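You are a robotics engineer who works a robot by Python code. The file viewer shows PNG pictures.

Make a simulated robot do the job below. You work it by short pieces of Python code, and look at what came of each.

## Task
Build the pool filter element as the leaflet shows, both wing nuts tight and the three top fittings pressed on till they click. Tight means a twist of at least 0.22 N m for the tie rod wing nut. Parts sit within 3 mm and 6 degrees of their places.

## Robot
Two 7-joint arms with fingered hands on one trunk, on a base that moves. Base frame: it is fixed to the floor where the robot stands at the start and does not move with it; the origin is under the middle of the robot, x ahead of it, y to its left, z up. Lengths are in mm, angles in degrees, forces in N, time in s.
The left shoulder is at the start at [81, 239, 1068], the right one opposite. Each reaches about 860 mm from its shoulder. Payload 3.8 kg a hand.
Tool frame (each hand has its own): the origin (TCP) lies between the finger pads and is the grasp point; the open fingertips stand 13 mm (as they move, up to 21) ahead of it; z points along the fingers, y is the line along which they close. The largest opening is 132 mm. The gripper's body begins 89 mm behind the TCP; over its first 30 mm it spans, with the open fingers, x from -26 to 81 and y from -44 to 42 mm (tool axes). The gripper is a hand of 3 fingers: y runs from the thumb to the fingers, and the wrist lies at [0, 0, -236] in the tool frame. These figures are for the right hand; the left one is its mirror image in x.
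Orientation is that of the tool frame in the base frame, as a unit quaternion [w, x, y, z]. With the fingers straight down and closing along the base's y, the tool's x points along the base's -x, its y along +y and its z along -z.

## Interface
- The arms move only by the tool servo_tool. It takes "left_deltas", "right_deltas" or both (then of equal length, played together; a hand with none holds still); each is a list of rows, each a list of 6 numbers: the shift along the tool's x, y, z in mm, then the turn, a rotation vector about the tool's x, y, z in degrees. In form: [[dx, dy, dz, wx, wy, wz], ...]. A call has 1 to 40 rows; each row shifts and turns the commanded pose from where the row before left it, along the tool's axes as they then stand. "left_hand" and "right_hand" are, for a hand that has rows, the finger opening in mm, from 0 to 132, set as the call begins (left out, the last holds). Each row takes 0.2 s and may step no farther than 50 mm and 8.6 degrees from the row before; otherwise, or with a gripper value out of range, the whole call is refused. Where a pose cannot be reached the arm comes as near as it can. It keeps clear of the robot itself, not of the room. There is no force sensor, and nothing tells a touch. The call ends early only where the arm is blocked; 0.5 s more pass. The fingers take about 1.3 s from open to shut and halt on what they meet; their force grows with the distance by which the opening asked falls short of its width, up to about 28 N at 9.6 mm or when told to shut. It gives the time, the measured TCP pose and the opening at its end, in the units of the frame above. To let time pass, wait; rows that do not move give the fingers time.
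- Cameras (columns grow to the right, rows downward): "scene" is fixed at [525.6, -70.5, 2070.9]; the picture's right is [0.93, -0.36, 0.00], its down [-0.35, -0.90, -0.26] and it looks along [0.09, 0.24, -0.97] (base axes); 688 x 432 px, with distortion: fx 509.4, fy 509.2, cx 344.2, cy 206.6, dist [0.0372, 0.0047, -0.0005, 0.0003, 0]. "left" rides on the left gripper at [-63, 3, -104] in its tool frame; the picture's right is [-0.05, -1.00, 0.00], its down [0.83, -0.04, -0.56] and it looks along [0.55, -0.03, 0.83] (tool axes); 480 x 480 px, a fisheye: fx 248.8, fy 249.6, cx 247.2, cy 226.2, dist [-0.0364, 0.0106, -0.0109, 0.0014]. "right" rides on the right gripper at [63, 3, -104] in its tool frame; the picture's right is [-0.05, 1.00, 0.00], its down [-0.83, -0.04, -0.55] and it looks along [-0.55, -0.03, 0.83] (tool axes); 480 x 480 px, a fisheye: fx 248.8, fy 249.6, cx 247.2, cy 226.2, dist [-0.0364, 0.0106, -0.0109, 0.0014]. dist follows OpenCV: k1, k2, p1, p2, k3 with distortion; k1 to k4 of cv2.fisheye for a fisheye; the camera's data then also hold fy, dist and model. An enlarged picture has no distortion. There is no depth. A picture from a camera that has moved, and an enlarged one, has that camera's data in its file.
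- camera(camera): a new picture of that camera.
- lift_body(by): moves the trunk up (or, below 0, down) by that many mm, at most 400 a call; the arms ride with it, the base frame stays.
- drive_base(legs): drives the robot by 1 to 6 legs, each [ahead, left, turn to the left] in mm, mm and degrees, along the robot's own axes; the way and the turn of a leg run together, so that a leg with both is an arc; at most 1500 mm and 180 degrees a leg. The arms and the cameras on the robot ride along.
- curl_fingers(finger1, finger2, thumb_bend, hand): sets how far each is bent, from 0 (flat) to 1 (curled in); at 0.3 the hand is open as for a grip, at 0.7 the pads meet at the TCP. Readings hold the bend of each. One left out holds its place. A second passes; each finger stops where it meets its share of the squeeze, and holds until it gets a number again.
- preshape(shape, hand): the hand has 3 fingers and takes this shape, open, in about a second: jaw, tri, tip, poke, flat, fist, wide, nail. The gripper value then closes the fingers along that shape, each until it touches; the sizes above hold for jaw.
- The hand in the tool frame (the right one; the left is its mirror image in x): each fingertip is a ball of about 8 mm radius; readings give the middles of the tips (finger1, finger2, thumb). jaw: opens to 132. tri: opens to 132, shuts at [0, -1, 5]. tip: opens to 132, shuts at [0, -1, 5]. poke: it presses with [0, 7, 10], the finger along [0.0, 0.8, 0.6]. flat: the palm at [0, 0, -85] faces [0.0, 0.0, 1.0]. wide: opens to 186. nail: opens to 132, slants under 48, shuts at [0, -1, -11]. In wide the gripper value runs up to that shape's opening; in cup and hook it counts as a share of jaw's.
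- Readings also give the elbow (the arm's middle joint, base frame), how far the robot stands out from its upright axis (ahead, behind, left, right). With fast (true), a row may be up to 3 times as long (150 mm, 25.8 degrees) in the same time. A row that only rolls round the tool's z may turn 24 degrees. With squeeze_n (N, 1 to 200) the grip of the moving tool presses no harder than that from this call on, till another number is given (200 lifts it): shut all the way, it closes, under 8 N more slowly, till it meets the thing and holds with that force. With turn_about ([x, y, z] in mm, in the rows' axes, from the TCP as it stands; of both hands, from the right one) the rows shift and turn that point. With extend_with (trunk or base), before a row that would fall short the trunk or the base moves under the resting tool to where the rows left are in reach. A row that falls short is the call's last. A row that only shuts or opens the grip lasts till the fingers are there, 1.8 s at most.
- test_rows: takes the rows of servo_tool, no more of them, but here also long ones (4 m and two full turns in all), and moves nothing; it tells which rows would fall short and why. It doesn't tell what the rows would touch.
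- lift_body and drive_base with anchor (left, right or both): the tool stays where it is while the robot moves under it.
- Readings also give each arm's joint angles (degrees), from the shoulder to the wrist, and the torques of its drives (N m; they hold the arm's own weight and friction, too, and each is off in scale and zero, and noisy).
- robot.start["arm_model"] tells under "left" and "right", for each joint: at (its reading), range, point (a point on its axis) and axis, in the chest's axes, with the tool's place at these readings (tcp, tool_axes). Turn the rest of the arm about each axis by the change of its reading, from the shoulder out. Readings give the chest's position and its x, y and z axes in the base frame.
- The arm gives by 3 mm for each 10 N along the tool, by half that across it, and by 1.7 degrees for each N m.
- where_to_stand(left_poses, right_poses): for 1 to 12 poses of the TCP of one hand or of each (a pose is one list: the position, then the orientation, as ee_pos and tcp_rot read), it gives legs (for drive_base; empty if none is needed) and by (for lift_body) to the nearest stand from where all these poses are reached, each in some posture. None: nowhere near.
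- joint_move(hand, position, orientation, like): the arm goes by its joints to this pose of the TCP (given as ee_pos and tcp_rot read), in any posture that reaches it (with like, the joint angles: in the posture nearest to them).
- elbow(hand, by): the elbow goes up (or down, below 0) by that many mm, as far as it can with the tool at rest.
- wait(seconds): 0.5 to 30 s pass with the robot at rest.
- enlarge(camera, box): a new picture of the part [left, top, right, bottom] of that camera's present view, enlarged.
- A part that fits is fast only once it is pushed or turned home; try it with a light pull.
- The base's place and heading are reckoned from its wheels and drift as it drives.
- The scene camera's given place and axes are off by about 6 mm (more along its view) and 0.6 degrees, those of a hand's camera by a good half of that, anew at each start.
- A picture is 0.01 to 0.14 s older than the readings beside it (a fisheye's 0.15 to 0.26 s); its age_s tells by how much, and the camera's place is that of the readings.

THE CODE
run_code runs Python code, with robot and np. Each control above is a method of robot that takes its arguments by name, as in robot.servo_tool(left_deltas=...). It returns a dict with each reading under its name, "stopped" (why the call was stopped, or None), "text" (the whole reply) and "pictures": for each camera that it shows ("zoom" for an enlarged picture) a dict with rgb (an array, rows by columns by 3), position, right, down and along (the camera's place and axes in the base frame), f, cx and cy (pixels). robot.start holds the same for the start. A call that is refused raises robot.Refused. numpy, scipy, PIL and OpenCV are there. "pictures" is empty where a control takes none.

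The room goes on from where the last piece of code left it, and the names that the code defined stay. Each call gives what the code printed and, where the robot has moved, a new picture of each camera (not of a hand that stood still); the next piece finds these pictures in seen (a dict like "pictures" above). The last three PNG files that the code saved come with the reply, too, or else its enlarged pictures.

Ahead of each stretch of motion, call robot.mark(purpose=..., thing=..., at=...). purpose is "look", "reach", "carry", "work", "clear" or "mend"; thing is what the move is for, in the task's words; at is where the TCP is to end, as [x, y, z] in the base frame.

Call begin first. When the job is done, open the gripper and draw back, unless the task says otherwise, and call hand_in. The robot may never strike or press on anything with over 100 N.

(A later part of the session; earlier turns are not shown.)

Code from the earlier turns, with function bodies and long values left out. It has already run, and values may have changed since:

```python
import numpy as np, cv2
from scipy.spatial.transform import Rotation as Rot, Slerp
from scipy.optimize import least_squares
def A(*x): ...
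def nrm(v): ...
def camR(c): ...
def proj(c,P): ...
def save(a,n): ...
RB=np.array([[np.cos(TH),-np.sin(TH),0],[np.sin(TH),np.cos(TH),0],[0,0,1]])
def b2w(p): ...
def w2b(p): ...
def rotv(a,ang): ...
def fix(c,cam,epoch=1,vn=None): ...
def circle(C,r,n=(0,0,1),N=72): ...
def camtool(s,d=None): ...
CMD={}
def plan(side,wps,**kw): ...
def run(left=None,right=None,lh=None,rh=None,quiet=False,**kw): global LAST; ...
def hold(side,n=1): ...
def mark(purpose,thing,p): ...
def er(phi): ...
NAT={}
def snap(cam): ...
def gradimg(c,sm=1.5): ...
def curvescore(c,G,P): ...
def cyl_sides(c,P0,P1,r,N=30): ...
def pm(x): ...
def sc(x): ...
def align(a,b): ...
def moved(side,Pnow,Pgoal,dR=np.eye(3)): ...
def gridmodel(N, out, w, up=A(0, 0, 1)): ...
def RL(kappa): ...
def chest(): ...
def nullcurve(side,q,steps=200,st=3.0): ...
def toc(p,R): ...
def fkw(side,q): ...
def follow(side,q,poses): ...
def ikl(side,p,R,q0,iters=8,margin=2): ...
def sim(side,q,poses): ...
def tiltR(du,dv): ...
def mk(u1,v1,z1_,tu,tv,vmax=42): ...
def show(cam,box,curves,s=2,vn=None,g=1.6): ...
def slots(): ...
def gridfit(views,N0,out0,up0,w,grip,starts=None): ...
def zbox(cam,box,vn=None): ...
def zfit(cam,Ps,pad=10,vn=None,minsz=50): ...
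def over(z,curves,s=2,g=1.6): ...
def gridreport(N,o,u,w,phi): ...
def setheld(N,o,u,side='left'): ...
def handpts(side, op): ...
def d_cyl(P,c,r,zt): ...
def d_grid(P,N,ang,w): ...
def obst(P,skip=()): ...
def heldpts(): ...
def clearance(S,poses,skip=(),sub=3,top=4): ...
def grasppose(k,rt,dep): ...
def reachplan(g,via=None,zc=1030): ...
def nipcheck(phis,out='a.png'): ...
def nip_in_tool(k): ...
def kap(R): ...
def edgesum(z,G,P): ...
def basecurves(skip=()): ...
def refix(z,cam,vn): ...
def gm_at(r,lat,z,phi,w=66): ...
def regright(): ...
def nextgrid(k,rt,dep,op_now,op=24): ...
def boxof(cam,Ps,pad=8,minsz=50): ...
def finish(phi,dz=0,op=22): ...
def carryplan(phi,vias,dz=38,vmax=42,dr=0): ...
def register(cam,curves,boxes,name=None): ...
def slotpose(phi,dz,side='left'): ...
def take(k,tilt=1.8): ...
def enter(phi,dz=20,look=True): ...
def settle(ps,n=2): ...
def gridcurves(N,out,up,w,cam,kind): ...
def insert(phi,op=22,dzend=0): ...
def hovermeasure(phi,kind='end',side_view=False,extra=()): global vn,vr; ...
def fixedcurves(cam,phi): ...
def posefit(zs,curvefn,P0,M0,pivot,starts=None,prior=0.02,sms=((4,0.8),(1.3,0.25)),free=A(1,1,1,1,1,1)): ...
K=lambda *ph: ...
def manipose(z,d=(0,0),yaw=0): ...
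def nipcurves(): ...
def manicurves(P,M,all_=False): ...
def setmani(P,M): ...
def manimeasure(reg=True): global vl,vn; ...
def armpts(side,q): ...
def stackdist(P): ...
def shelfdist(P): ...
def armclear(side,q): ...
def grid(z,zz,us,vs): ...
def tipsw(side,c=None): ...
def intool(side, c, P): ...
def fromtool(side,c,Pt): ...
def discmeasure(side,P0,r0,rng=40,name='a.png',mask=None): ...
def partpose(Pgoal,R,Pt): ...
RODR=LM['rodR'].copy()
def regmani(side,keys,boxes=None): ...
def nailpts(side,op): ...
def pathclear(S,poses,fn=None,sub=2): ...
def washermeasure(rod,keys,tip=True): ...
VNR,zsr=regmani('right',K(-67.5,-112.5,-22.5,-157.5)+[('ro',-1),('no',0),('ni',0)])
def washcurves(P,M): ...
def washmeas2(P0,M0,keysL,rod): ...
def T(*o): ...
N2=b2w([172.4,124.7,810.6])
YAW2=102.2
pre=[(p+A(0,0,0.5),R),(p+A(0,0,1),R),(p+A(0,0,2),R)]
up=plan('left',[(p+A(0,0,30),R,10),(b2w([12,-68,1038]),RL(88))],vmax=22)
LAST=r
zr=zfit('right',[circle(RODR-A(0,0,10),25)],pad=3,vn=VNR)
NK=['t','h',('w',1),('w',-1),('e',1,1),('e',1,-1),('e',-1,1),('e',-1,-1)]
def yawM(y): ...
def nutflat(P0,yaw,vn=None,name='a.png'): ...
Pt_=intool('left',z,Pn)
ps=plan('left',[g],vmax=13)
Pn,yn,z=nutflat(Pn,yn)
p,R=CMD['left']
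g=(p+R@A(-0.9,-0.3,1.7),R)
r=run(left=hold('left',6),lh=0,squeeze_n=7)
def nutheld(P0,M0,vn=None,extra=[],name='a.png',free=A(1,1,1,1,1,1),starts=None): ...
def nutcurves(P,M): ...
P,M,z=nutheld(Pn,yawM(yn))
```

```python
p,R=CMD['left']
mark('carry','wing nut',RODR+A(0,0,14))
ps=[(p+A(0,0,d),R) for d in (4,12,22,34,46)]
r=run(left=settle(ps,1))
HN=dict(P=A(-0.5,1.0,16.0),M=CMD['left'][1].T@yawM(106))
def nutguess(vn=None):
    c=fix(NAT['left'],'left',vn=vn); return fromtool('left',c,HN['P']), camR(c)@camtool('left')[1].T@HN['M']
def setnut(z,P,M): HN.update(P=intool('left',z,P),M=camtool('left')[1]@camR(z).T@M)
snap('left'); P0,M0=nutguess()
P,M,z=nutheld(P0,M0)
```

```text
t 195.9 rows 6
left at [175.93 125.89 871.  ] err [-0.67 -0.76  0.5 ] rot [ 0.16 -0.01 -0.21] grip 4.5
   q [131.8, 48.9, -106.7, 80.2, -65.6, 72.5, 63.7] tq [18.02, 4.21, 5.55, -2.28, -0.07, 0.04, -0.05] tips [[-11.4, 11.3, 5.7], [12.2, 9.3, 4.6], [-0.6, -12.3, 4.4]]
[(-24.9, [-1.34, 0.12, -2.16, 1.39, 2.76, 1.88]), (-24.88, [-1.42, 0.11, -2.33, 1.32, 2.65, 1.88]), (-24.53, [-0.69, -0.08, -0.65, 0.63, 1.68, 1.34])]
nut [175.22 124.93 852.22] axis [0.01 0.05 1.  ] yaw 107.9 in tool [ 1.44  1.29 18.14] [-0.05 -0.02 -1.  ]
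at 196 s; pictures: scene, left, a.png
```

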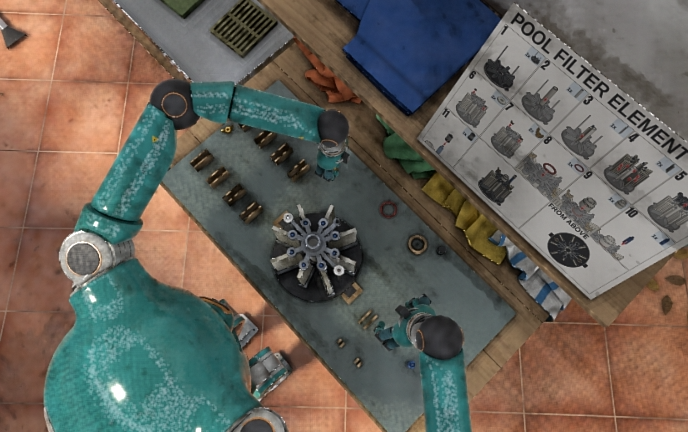

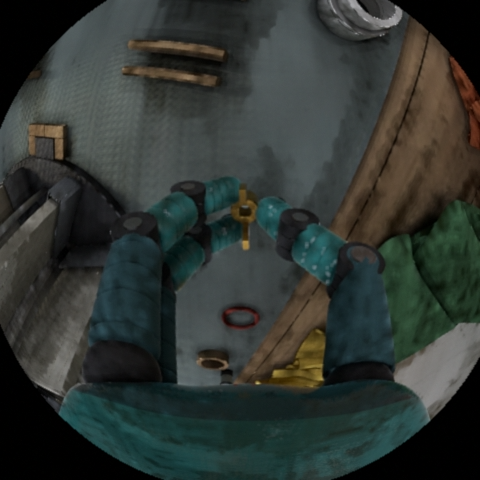

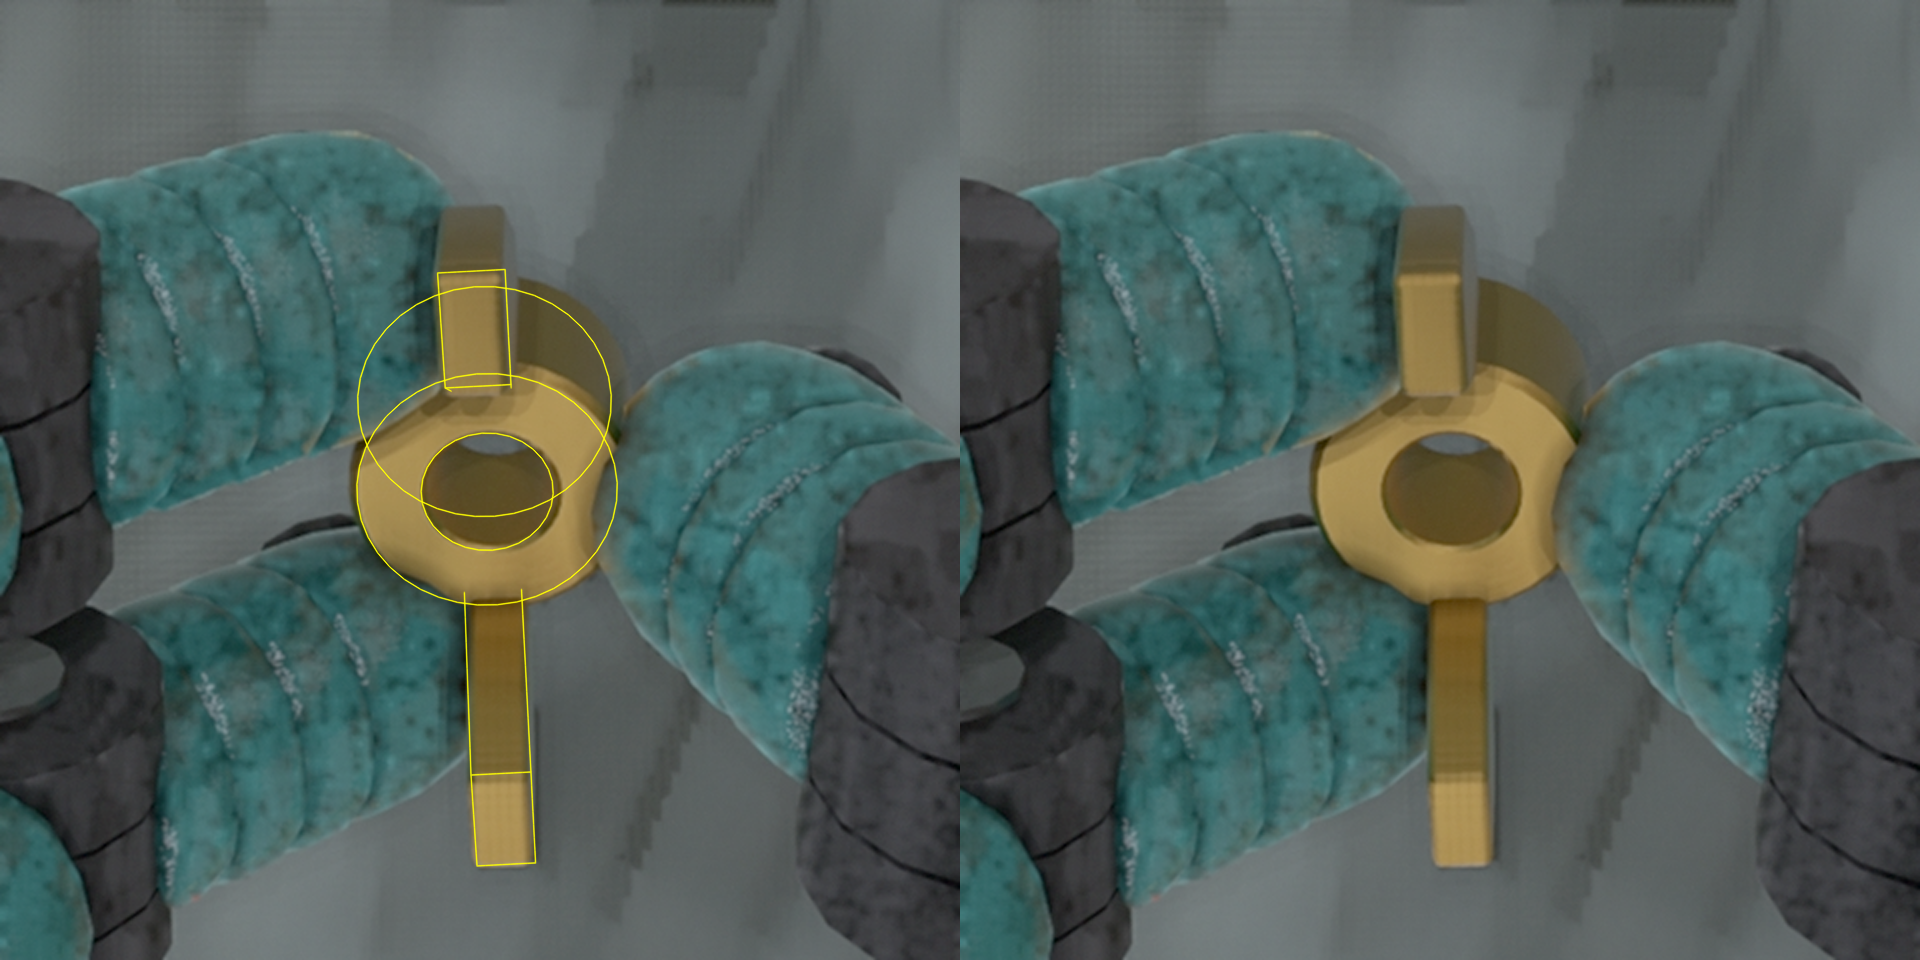

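```python
HN.update(P=A(0.3,1.2,16.8),M=camtool('left')[1]@camR(z).T@M)
RODR=b2w([0.1,-79.9,993.3])
R1=RL(100)
g=partpose(RODR+A(0,0,12),R1,HN['P'])
ps=plan('left',[(b2w([158,118,960]),RL(102),30),(b2w([115,55,1042]),RL(101),40),(b2w([25,-62,1040]),R1,15),g],vmax=26)
qL=A(LAST['left_joint angles']); qs,em=sim('left',qL,ps); print(len(ps),qs[-1].round(),em,[armclear('left',q)[2] for q in qs])
S=np.vstack([handpts('left',8),[[0,0,10,8]]]); cl=pathclear(S,ps); print(cl)
assert min(c[0] for c in cl)>5
r=run(left=settle(ps,2))
KR=K(22.5,-22.5,-67.5,-112.5,-157.5)+[('no',0),('ni',0)]
def sides_nut(z,P,M): return cyl_sides(z,P+M[:,2]*0.5,P+M[:,2]*6,7.2,12)
def nut2cam(keysL,rod,name='a.png',reg=True,obs='right',vno=None):
    global VL
    if reg: VL,zs=regmani('left',keysL)
    else: snap('left')
    P0,M0=nutguess(VL)
    snap(obs); zr=zfit(obs,[circle(rod-A(0,0,14),12),circle(P0+A(0,0,12),20)],pad=2,vn=VNR if vno is None else vno)
    z=zfit('left',[circle(P0+A(0,0,15),20),circle(rod-A(0,0,14),11)],pad=2,vn=VL)
    def cf(P,M):
        C=nutcurves(P,M); a,b=sides_nut(zr,P,M); C['s1']=a; C['s2']=b
        d=nrm((zr['position']-P)*A(1,1,0)); c=C['b']; C['bn']=c[((c-P)@d)>1][:] ; 
        t=np.linspace(-1.2,1.2,20)[:,None]; e=nrm(d-M[:,2]*(d@M[:,2])); C['bn']=P+7.0*(np.cos(t)*e+np.sin(t)*np.cross(M[:,2],e))
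        return C
    P,M=posefit([(z,NK),(zr,NK[:4]+['s1','s2','bn'])],cf,P0,M0,P0+M0[:,2]*12,starts=[np.zeros(6),A(1,0,0,0,0,0),A(-1,0,0,0,0,0),A(0,0,1.5,0,0,0),A(0,0,-1.5,0,0,0)])
    print('nut',w2b(P),'axis',RB.T@M[:,2],'yaw',round(np.degrees(np.arctan2(*(RB.T@M[:,0])[[1,0]])),1),'in tool',intool('left',z,P))
    cs=list(cf(P,M).values())+[(circle(rod,2),(255,0,255)),(circle(A(rod[0],rod[1],979.3),10.9),(255,0,255))]
    save(np.vstack([np.hstack([over(z,[],1.6,1.5),over(zr,[],1.6,1.5)]),np.hstack([over(z,cs,1.6,1.5),over(zr,cs,1.6,1.5)])]),name)
    return P,M,z,zr
P,M,z,zr=nut2cam(KR,RODR)
```

```text
17 [154.  31. -96.  87. -50.  81.  91.] 0.0014951526081120829 [np.float64(23.0), np.float64(25.0), np.float64(30.0), np.float64(36.0), np.float64(44.0), np.float64(53.0), np.float64(63.0), np.float64(73.0), np.float64(86.0), np.float64(100.0), np.float64(115.0), np.float64(130.0), np.float64(145.0), np.float64(159.0), np.float64(176.0), np.float64(187.0), np.float64(193.0)]
[(63, 99), (57, 83), (53, 70), (54, 64), (51, 64), (49, 63), (49, 68), (55, 77), (49, 90), (41, 104), (35, 119), (34, 134), (32, 148), (34, 163), (25, 179), (15, 191), (10, 197)]
t 200.0 rows 19
left at [   0.38  -79.33 1020.7 ] err [-0.85  0.06 -1.4 ] rot [ 0.07 -0.09 -0.07] grip 4.5
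   q [154.4, 31.0, -95.8, 87.4, -50.4, 80.4, 90.9] tq [13.84, 6.16, 5.03, -3.48, -0.02, -0.06, 0.04] tips [[-11.4, 11.3, 5.7], [12.2, 9.3, 4.6], [-0.6, -12.3, 4.4]]
vn [-0.12 -0.41 -0.3   0.01  0.02 -0.05] shift [-0.23  0.47  0.02] -31.06956920695304 -24.619291299828824
[(-36.14, [-1.44, 0.23, -2.39, 1.01, 7.97, 0.84]), (-35.57, [-0.25, -0.01, 0.37, -0.03, -0.49, 0.11]), (-35.26, [-0.22, 0.04, 0.35, 0.23, -0.27, 0.48])]
nut [  -0.76  -82.91 1002.04] axis [-0.01  0.19  0.98] yaw 106.6 in tool [ 3.54  1.38 18.91]
at 200 s; pictures: scene, left, a.png
```

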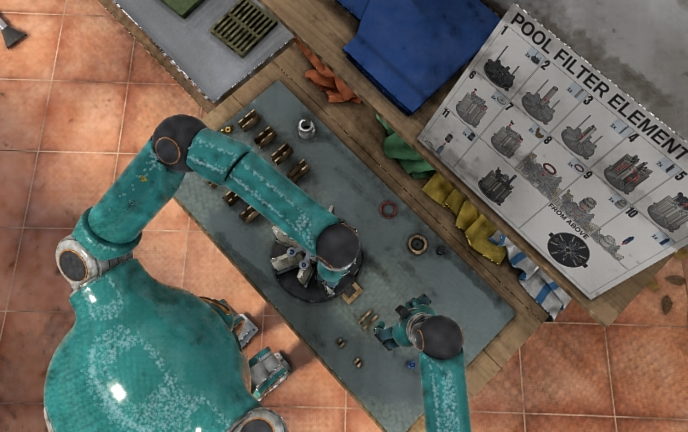

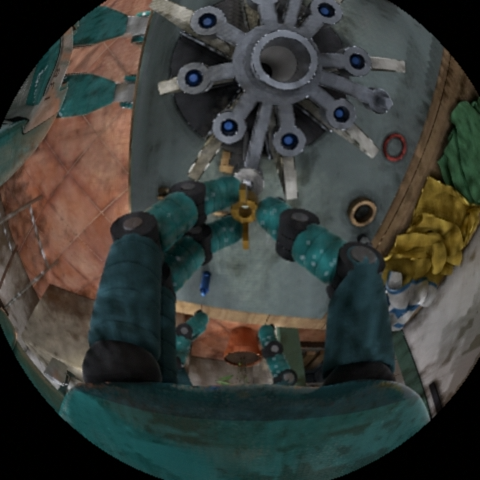

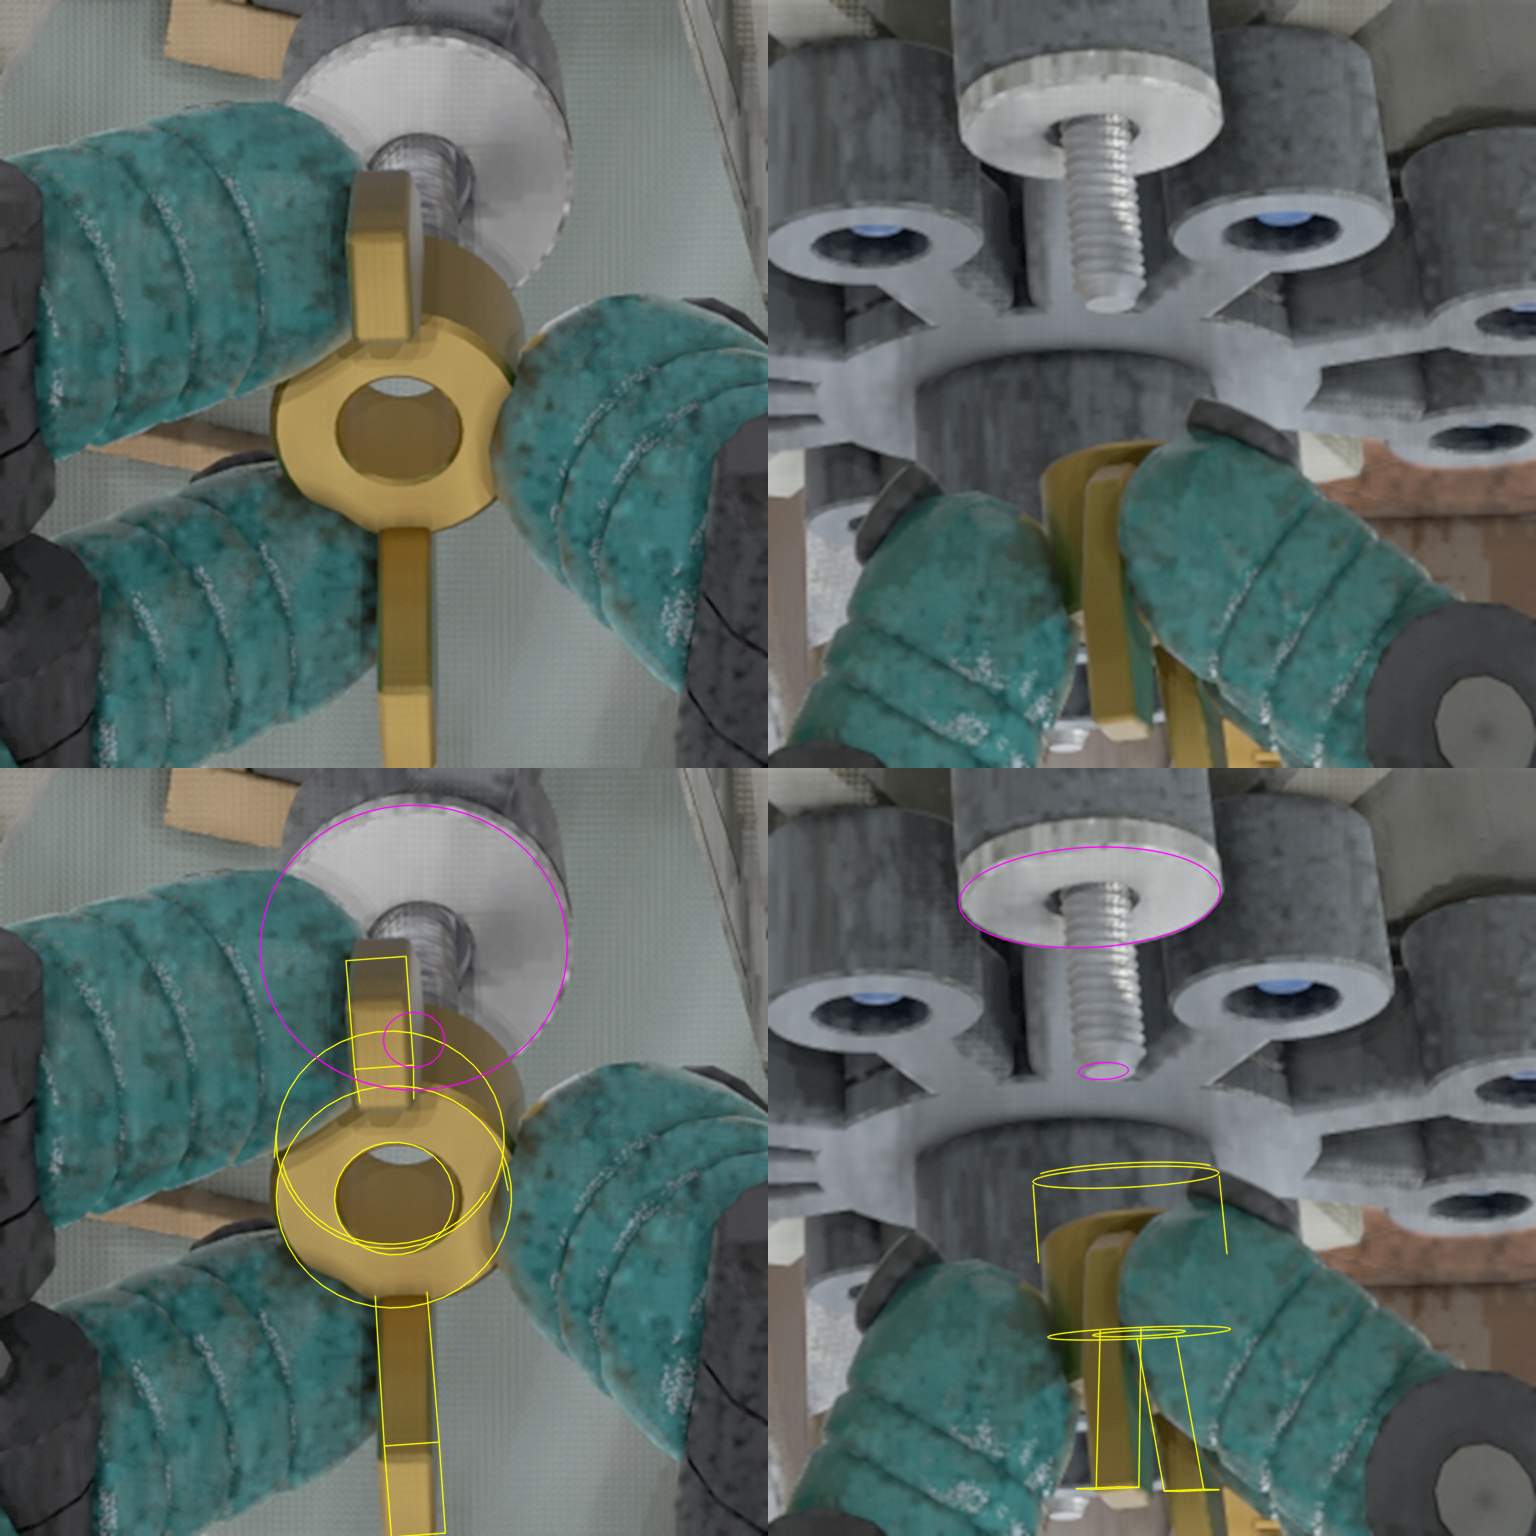

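```python
def pnp(obs,P0,M0,prior=0.01):
    def un(x): return P0+RB@x[:3], Rot.from_rotvec(RB@np.radians(x[3:6])).as_matrix()@M0
    def res(x):
        P,M=un(x); out=[]
        for c,loc,uv in obs: out+=list(np.ravel(proj(c,P+M@A(loc)))-A(uv))
        return np.r_[out,prior*x]
    s=least_squares(res,np.zeros(6)); print('res',np.round(s.fun[:-6],1)); return un(s.x)
k=1.6
ob=[(z,(16.8,0,21.4),(380/k,235/k)),(z,(11,0,21.4),(384/k,340/k)),(z,(-11,0,21.4),(406/k,690/k)),(z,(0,0,11.1),(399/k,430/k)),(z,(-6.2,0,11.1),(405/k,527/k)),
    (zr,(-16.8,0,21.4),((1115-768)/k,720/k)),(zr,(-11,0,21.4),((1127-768)/k,737/k)),(zr,(-7,0,1.2),((1110-768)/k,465/k))]
P,M=pnp(ob,*nutguess(VL))
print('nut',w2b(P),'axis',RB.T@M[:,2],'yaw',round(np.degrees(np.arctan2(*(RB.T@M[:,0])[[1,0]])),1),'in tool',intool('left',z,P))
cs=list(nutcurves(P,M).values())+list(sides_nut(zr,P,M))+[(circle(RODR,2),(255,0,255))]
save(np.hstack([over(z,cs,2,1.5),over(zr,cs,2,1.5)]),'a.png')
```

```text
res [ 0.3  1.3  0.6  1.4 -3.8  1.2  0.1 -1.2 -1.4 -4.5 -3.8  2.9  0.1  3.6 -1.6 -6.1]
nut [  -0.71  -78.6  1005.23] axis [-0.03 -0.01  1.  ] yaw 104.6 in tool [-0.72  0.56 15.74]
at 200 s; pictures: a.png
```

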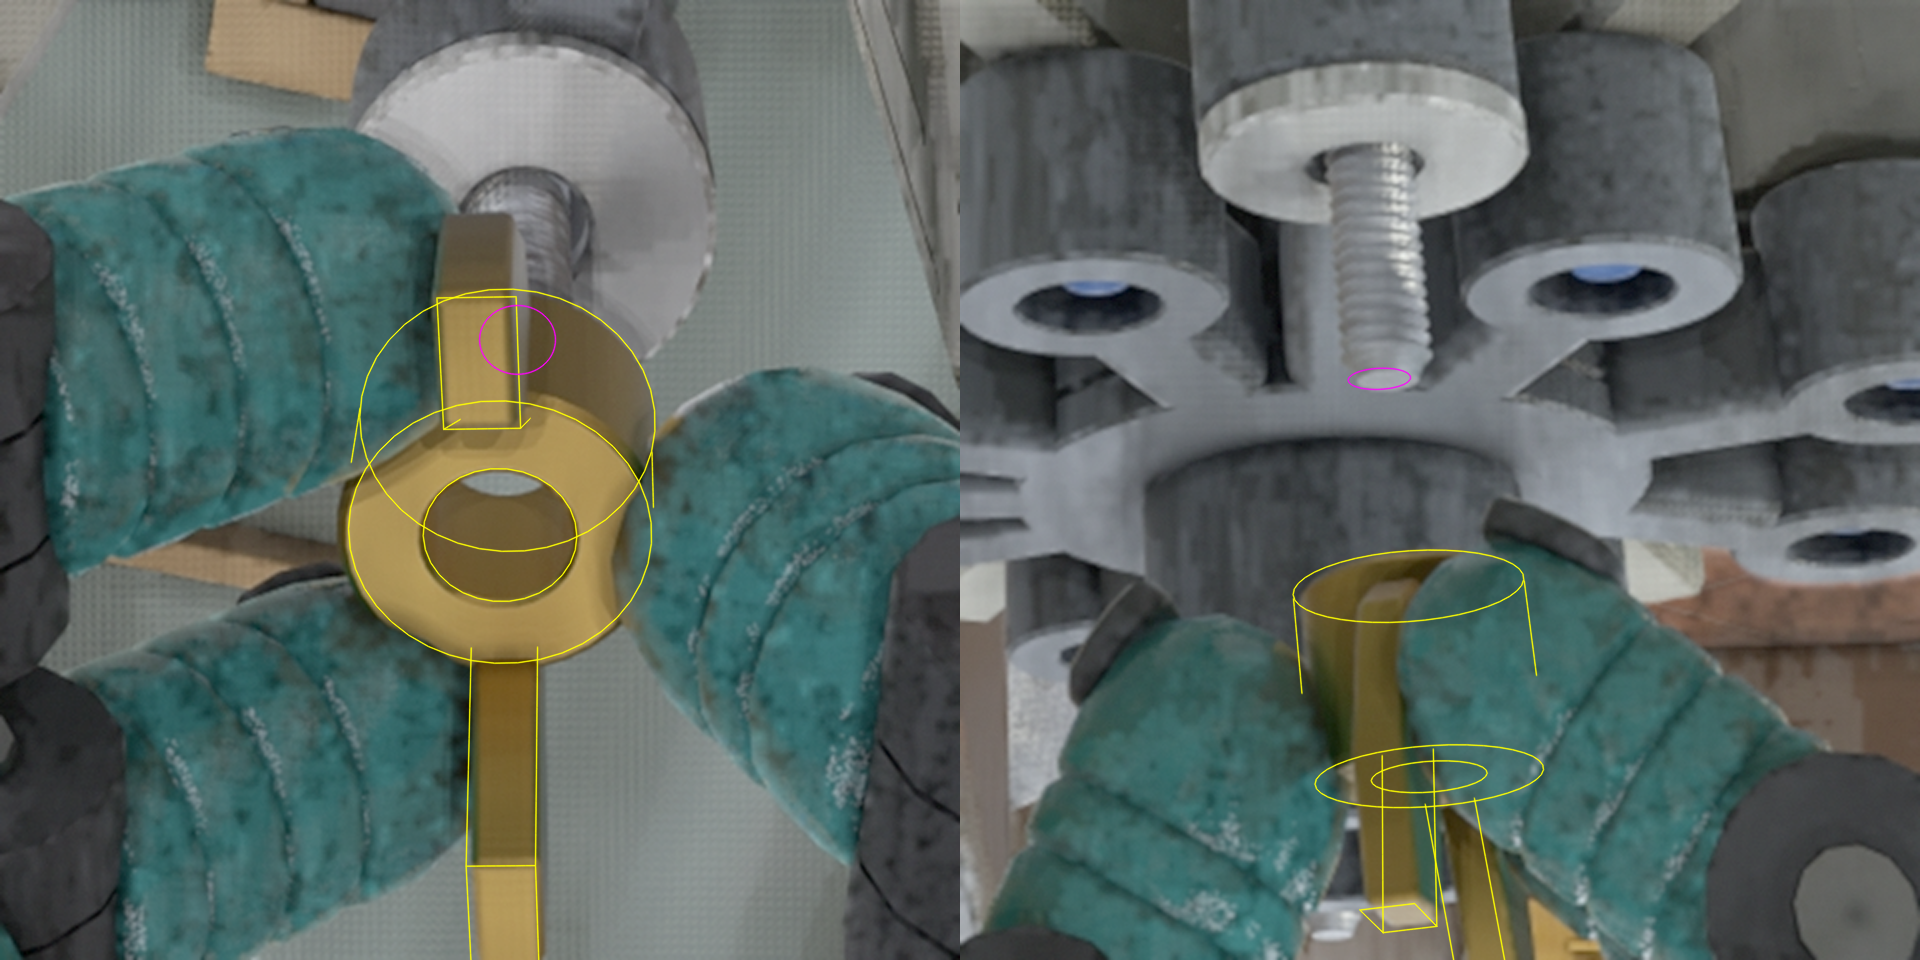

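```python
setnut(z,P,M)
RODR=b2w([-0.1,-79.9,993.3])
dR=align(nrm(M[:,2]+A(0,0,1)),A(0,0,1))
g1=moved('left',P,RODR+A(0,0,3),dR); g=moved('left',P,RODR+A(0,0,-2.0),dR)
ps=plan('left',[g1,g],vmax=5)
r=run(left=settle(ps,2))
def nut2cam(keysL,rod,name='a.png',reg=True,obs='right',guess=None,free=A(1,1,1,1,1,1),kl=None,kr=None):
    global VL
    if reg: VL,zs=regmani('left',keysL)
    else: snap('left')
    P0,M0=nutguess(VL) if guess is None else guess
    snap(obs); zr=zfit(obs,[circle(A(rod[0],rod[1],979),12),circle(P0+A(0,0,14),20)],pad=2,vn=VNR)
    z=zfit('left',[circle(P0+A(0,0,18),19),circle(A(rod[0],rod[1],979),11)],pad=2,vn=VL)
    def cf(P,M):
        C=nutcurves(P,M); d=nrm((zr['position']-P)*A(1,1,0))
        t=np.linspace(-1.3,1.3,20)[:,None]; e=nrm(d-M[:,2]*(d@M[:,2])); C['bn']=P+6.9*(np.cos(t)*e+np.sin(t)*np.cross(M[:,2],e))
        return C
    P,M=posefit([(z,kl or NK),(zr,kr or [('w',1),('w',-1),'bn'])],cf,P0,M0,P0+M0[:,2]*12,starts=[np.zeros(6),A(.5,0,0,0,0,0),A(-.5,0,0,0,0,0)],prior=0.15,sms=((2,0.4),(1.2,0.2)),free=free)
    print('nut',w2b(P),'axis',RB.T@M[:,2],'yaw',round(np.degrees(np.arctan2(*(RB.T@M[:,0])[[1,0]])),1),'in tool',intool('left',z,P))
    cs=list(cf(P,M).values())+[(circle(rod,2),(255,0,255)),(circle(A(rod[0],rod[1],979.3),10.9),(255,0,255))]
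    save(np.vstack([np.hstack([over(z,[],1.6,1.5),over(zr,[],1.6,1.5)]),np.hstack([over(z,cs,1.6,1.5),over(zr,cs,1.6,1.5)])]),name)
    return P,M,z,zr
P,M,z,zr=nut2cam(KR,RODR)
```

```text
t 201.3 rows 6
left at [   0.66  -79.98 1007.9 ] err [-1.4   0.62 -0.25] rot [ 0.4  -0.12 -0.18] grip 4.5
   q [153.0, 30.5, -96.3, 87.9, -51.0, 79.1, 91.1] tq [14.54, 6.05, 5.1, -3.57, -0.04, 0.01, -0.03] tips [[-11.4, 11.3, 5.7], [12.2, 9.3, 4.6], [-0.6, -12.3, 4.4]]
vn [ 0.31 -0.47  0.31  0.04 -0.03 -0.01] shift [ 0.25  0.28 -0.52] -31.686013024285486 -27.728611778609704
[(-34.93, [-0.26, 0.0, -0.35, -0.94, 0.35, 1.78]), (-34.93, [-0.26, -0.0, -0.35, -0.97, 0.34, 1.79]), (-34.93, [-0.26, -0.0, -0.35, -0.97, 0.34, 1.78])]
nut [ -0.15 -79.68 990.6 ] axis [-0.03 -0.01  1.  ] yaw 106.3 in tool [-0.41  0.33 16.09]
at 201 s; pictures: scene, left, a.png
```

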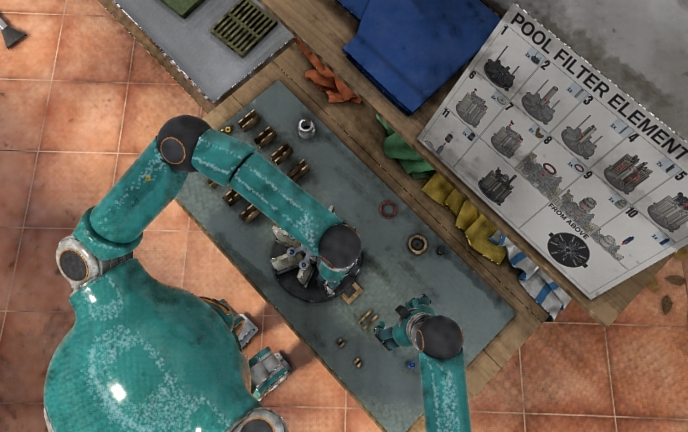

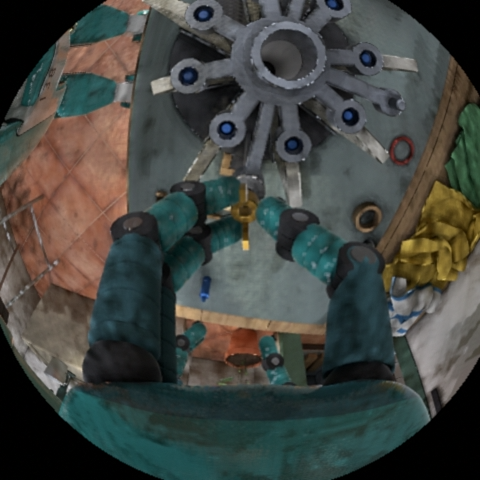

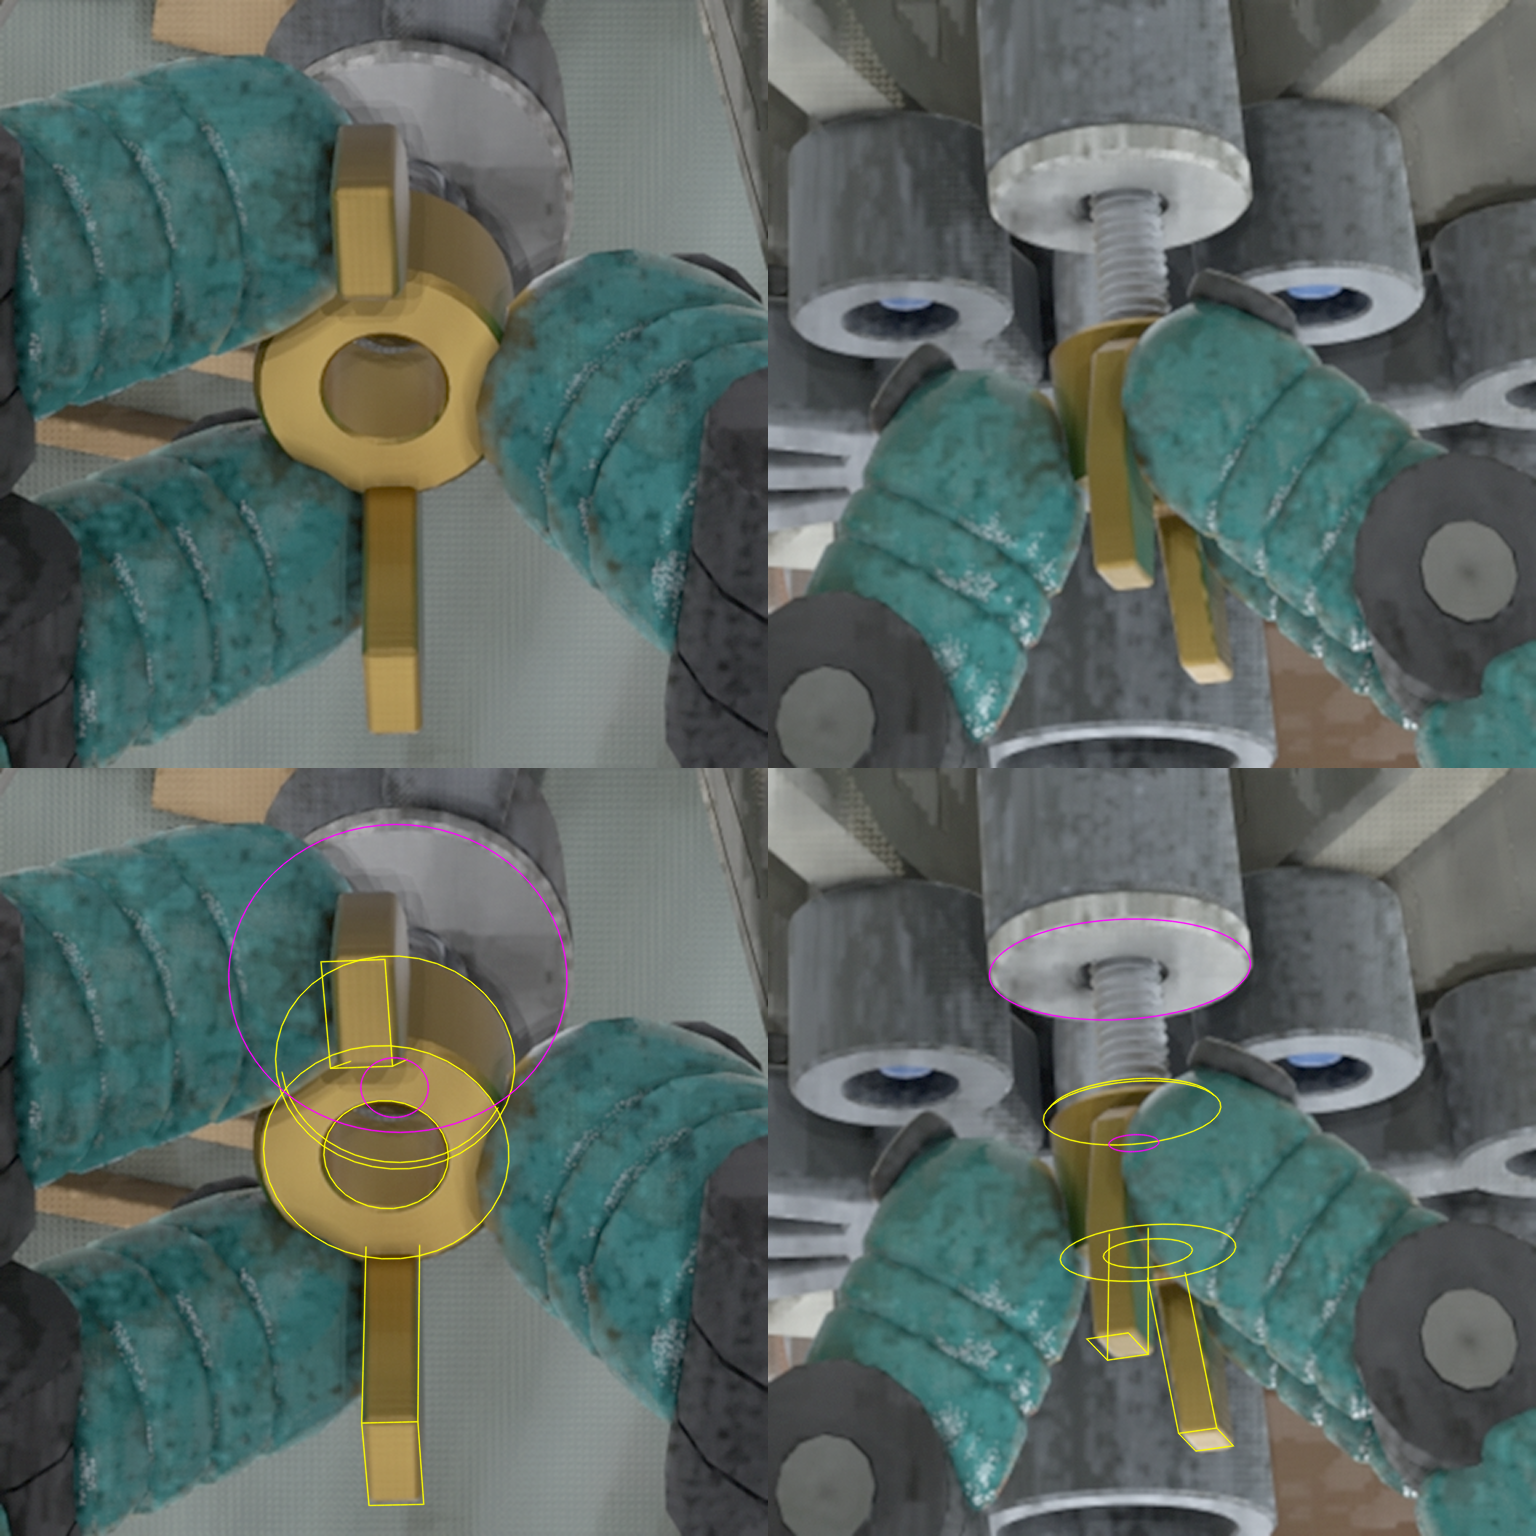

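```python
p,R=CMD['left']
r=run(left=settle([(p+A(0,0,-1.5),R),(p+A(0,0,-3),R)],2))
P,M,z,zr=nut2cam(KR,RODR)
print([l for l in r['text'].split('\n') if 'allow' in l])
```

```text
t 202.2 rows 4
left at [   0.04  -80.16 1005.  ] err [-2.01  0.44 -0.15] rot [ 0.4  -0.12 -0.18] grip 4.5
   q [152.8, 30.5, -96.4, 88.1, -51.2, 78.8, 91.3] tq [14.27, 5.68, 5.08, -3.63, -0.02, 0.02, -0.02] tips [[-11.4, 11.3, 5.7], [12.2, 9.3, 4.6], [-0.6, -12.3, 4.4]]
vn [ 0.22  0.2   0.33  0.05  0.08 -0.06] shift [ 0.29 -0.29 -0.17] -32.14469483061913 -29.82059032220227
[(-34.13, [-0.12, 0.18, -0.18, -0.3, 0.48, 2.56]), (-33.52, [-0.19, 0.06, -0.17, -0.44, 0.54, 1.87]), (-33.47, [-0.19, -0.02, -0.21, -1.4, 0.33, 1.85])]
nut [ -0.07 -79.9  988.14] axis [-0.02 -0.    1.  ] yaw 107.2 in tool [-0.49  0.65 15.93]
["left joints allow a turn about the tool's z of: [270.0, -90.0]"]
at 202 s; pictures: scene, a.png
```

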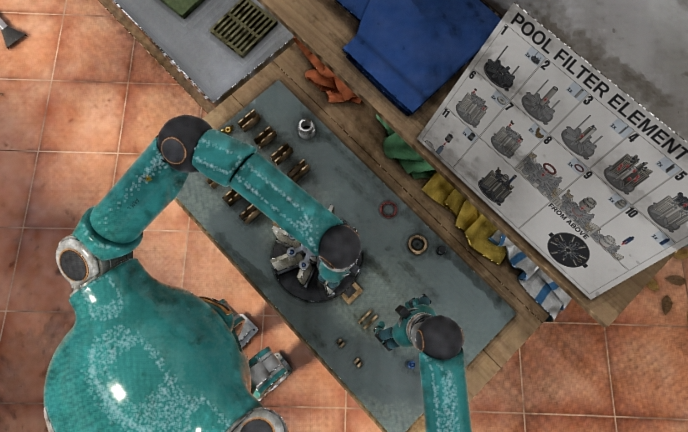

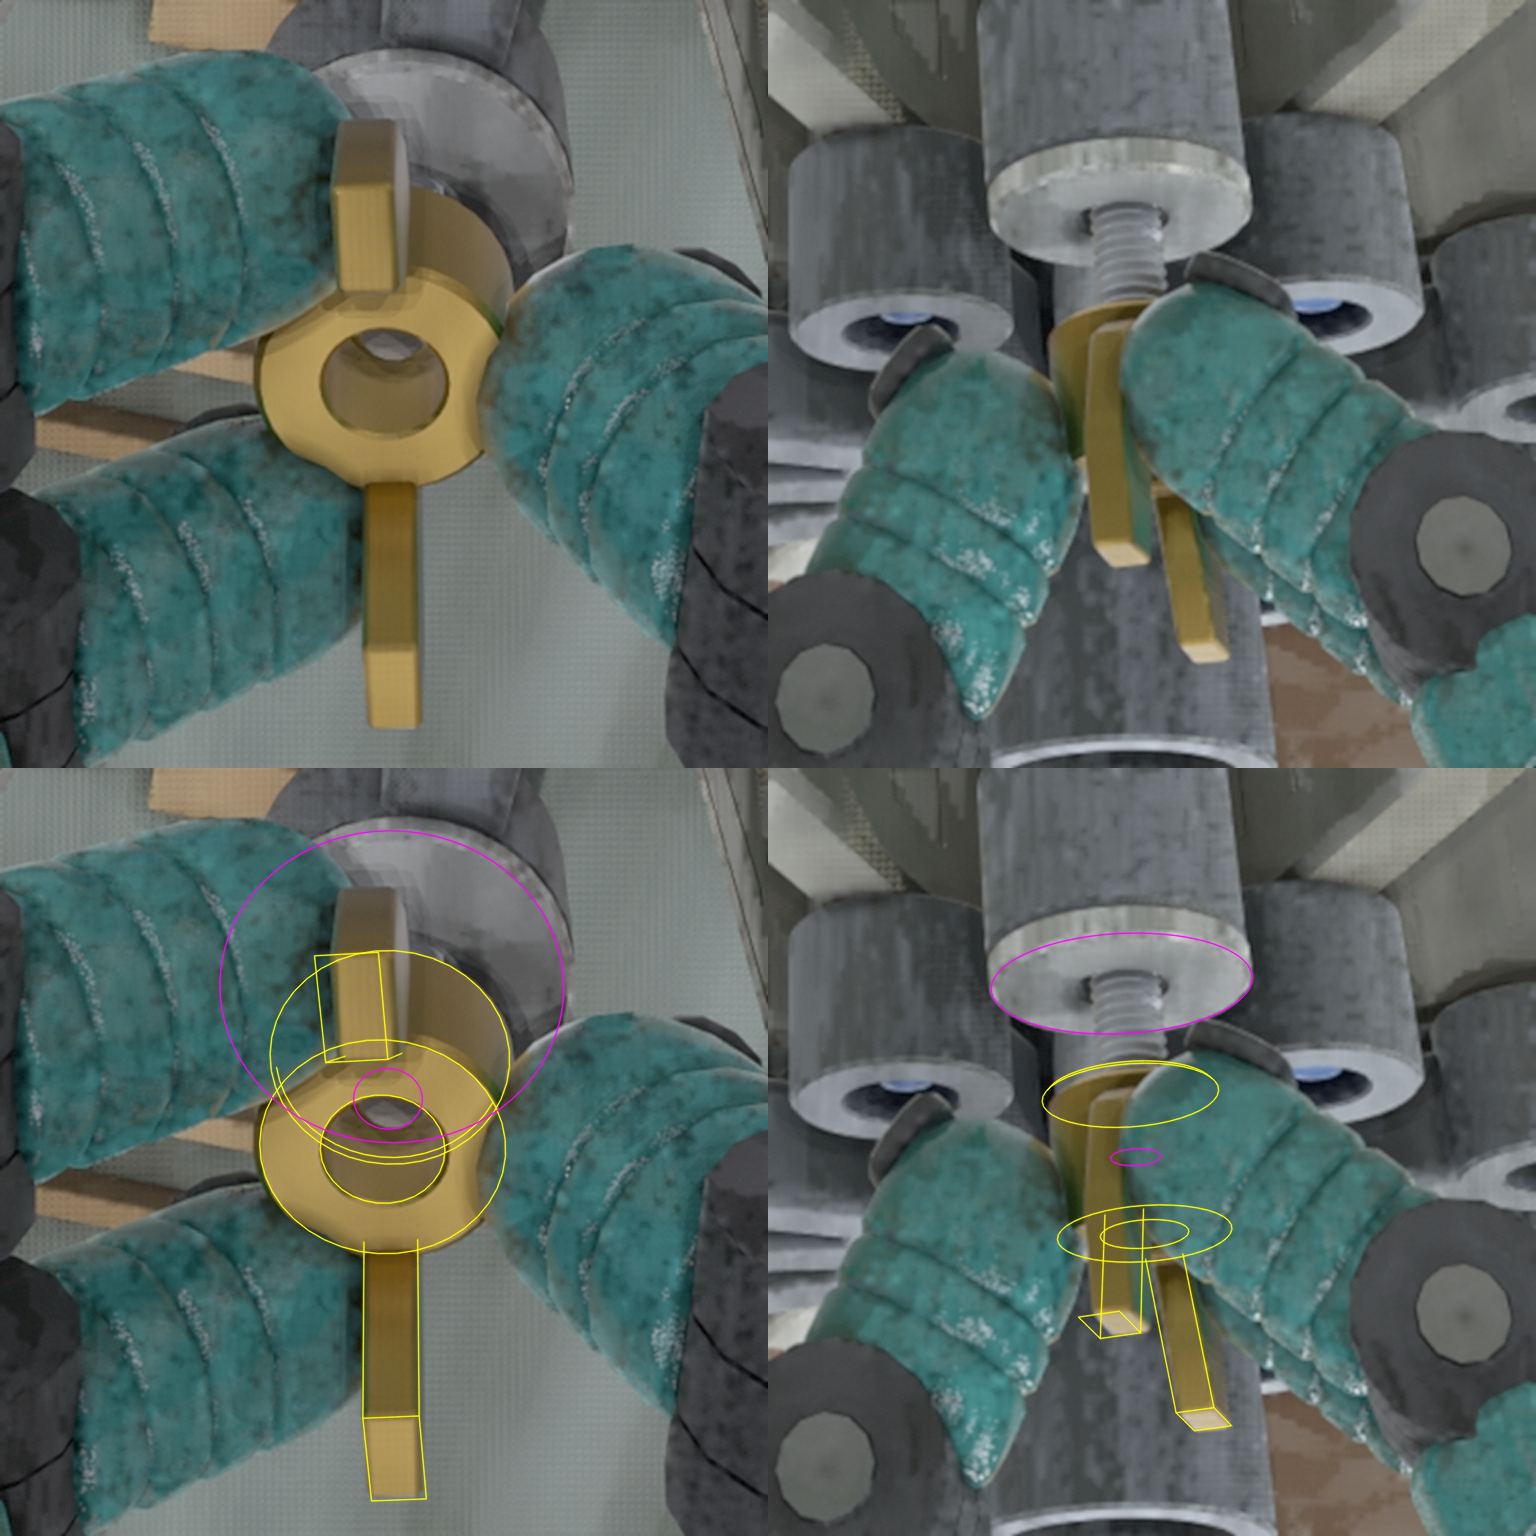

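```python
p,R=CMD['left']
r=run(left=settle([(p+A(0,0,-2),R),(p+A(0,0,-4),R)],2))
P,M,z,zr=nut2cam(KR,RODR)
```

```text
t 203.1 rows 4
left at [  1.32 -80.47 999.4 ] err [-0.74  0.13 -1.75] rot [ 0.4  -0.12 -0.18] grip 4.5
   q [152.6, 30.3, -96.6, 88.5, -51.5, 78.3, 91.6] tq [14.84, 5.84, 5.88, -3.36, 0.29, -0.25, -0.02] tips [[-12.0, 9.7, 5.4], [12.2, 9.3, 4.6], [0.2, -12.8, 5.3]]
vn [-0.55 -0.65 -0.94  0.05  0.03 -0.  ] shift [-0.77  0.91  0.43] -31.631789419858038 -19.657283714630363
[(-36.43, [-0.74, -0.28, -1.07, 0.38, 0.6, 0.1]), (-36.42, [-0.74, -0.27, -1.07, 0.44, 0.63, 0.11]), (-30.7, [0.11, -0.23, 0.48, 0.05, 0.6, 1.03])]
nut [ -0.09 -80.49 983.45] axis [-0.01  0.    1.  ] yaw 104.6 in tool [ 0.13  0.27 16.81]
at 203 s; pictures: scene, left, a.png
```

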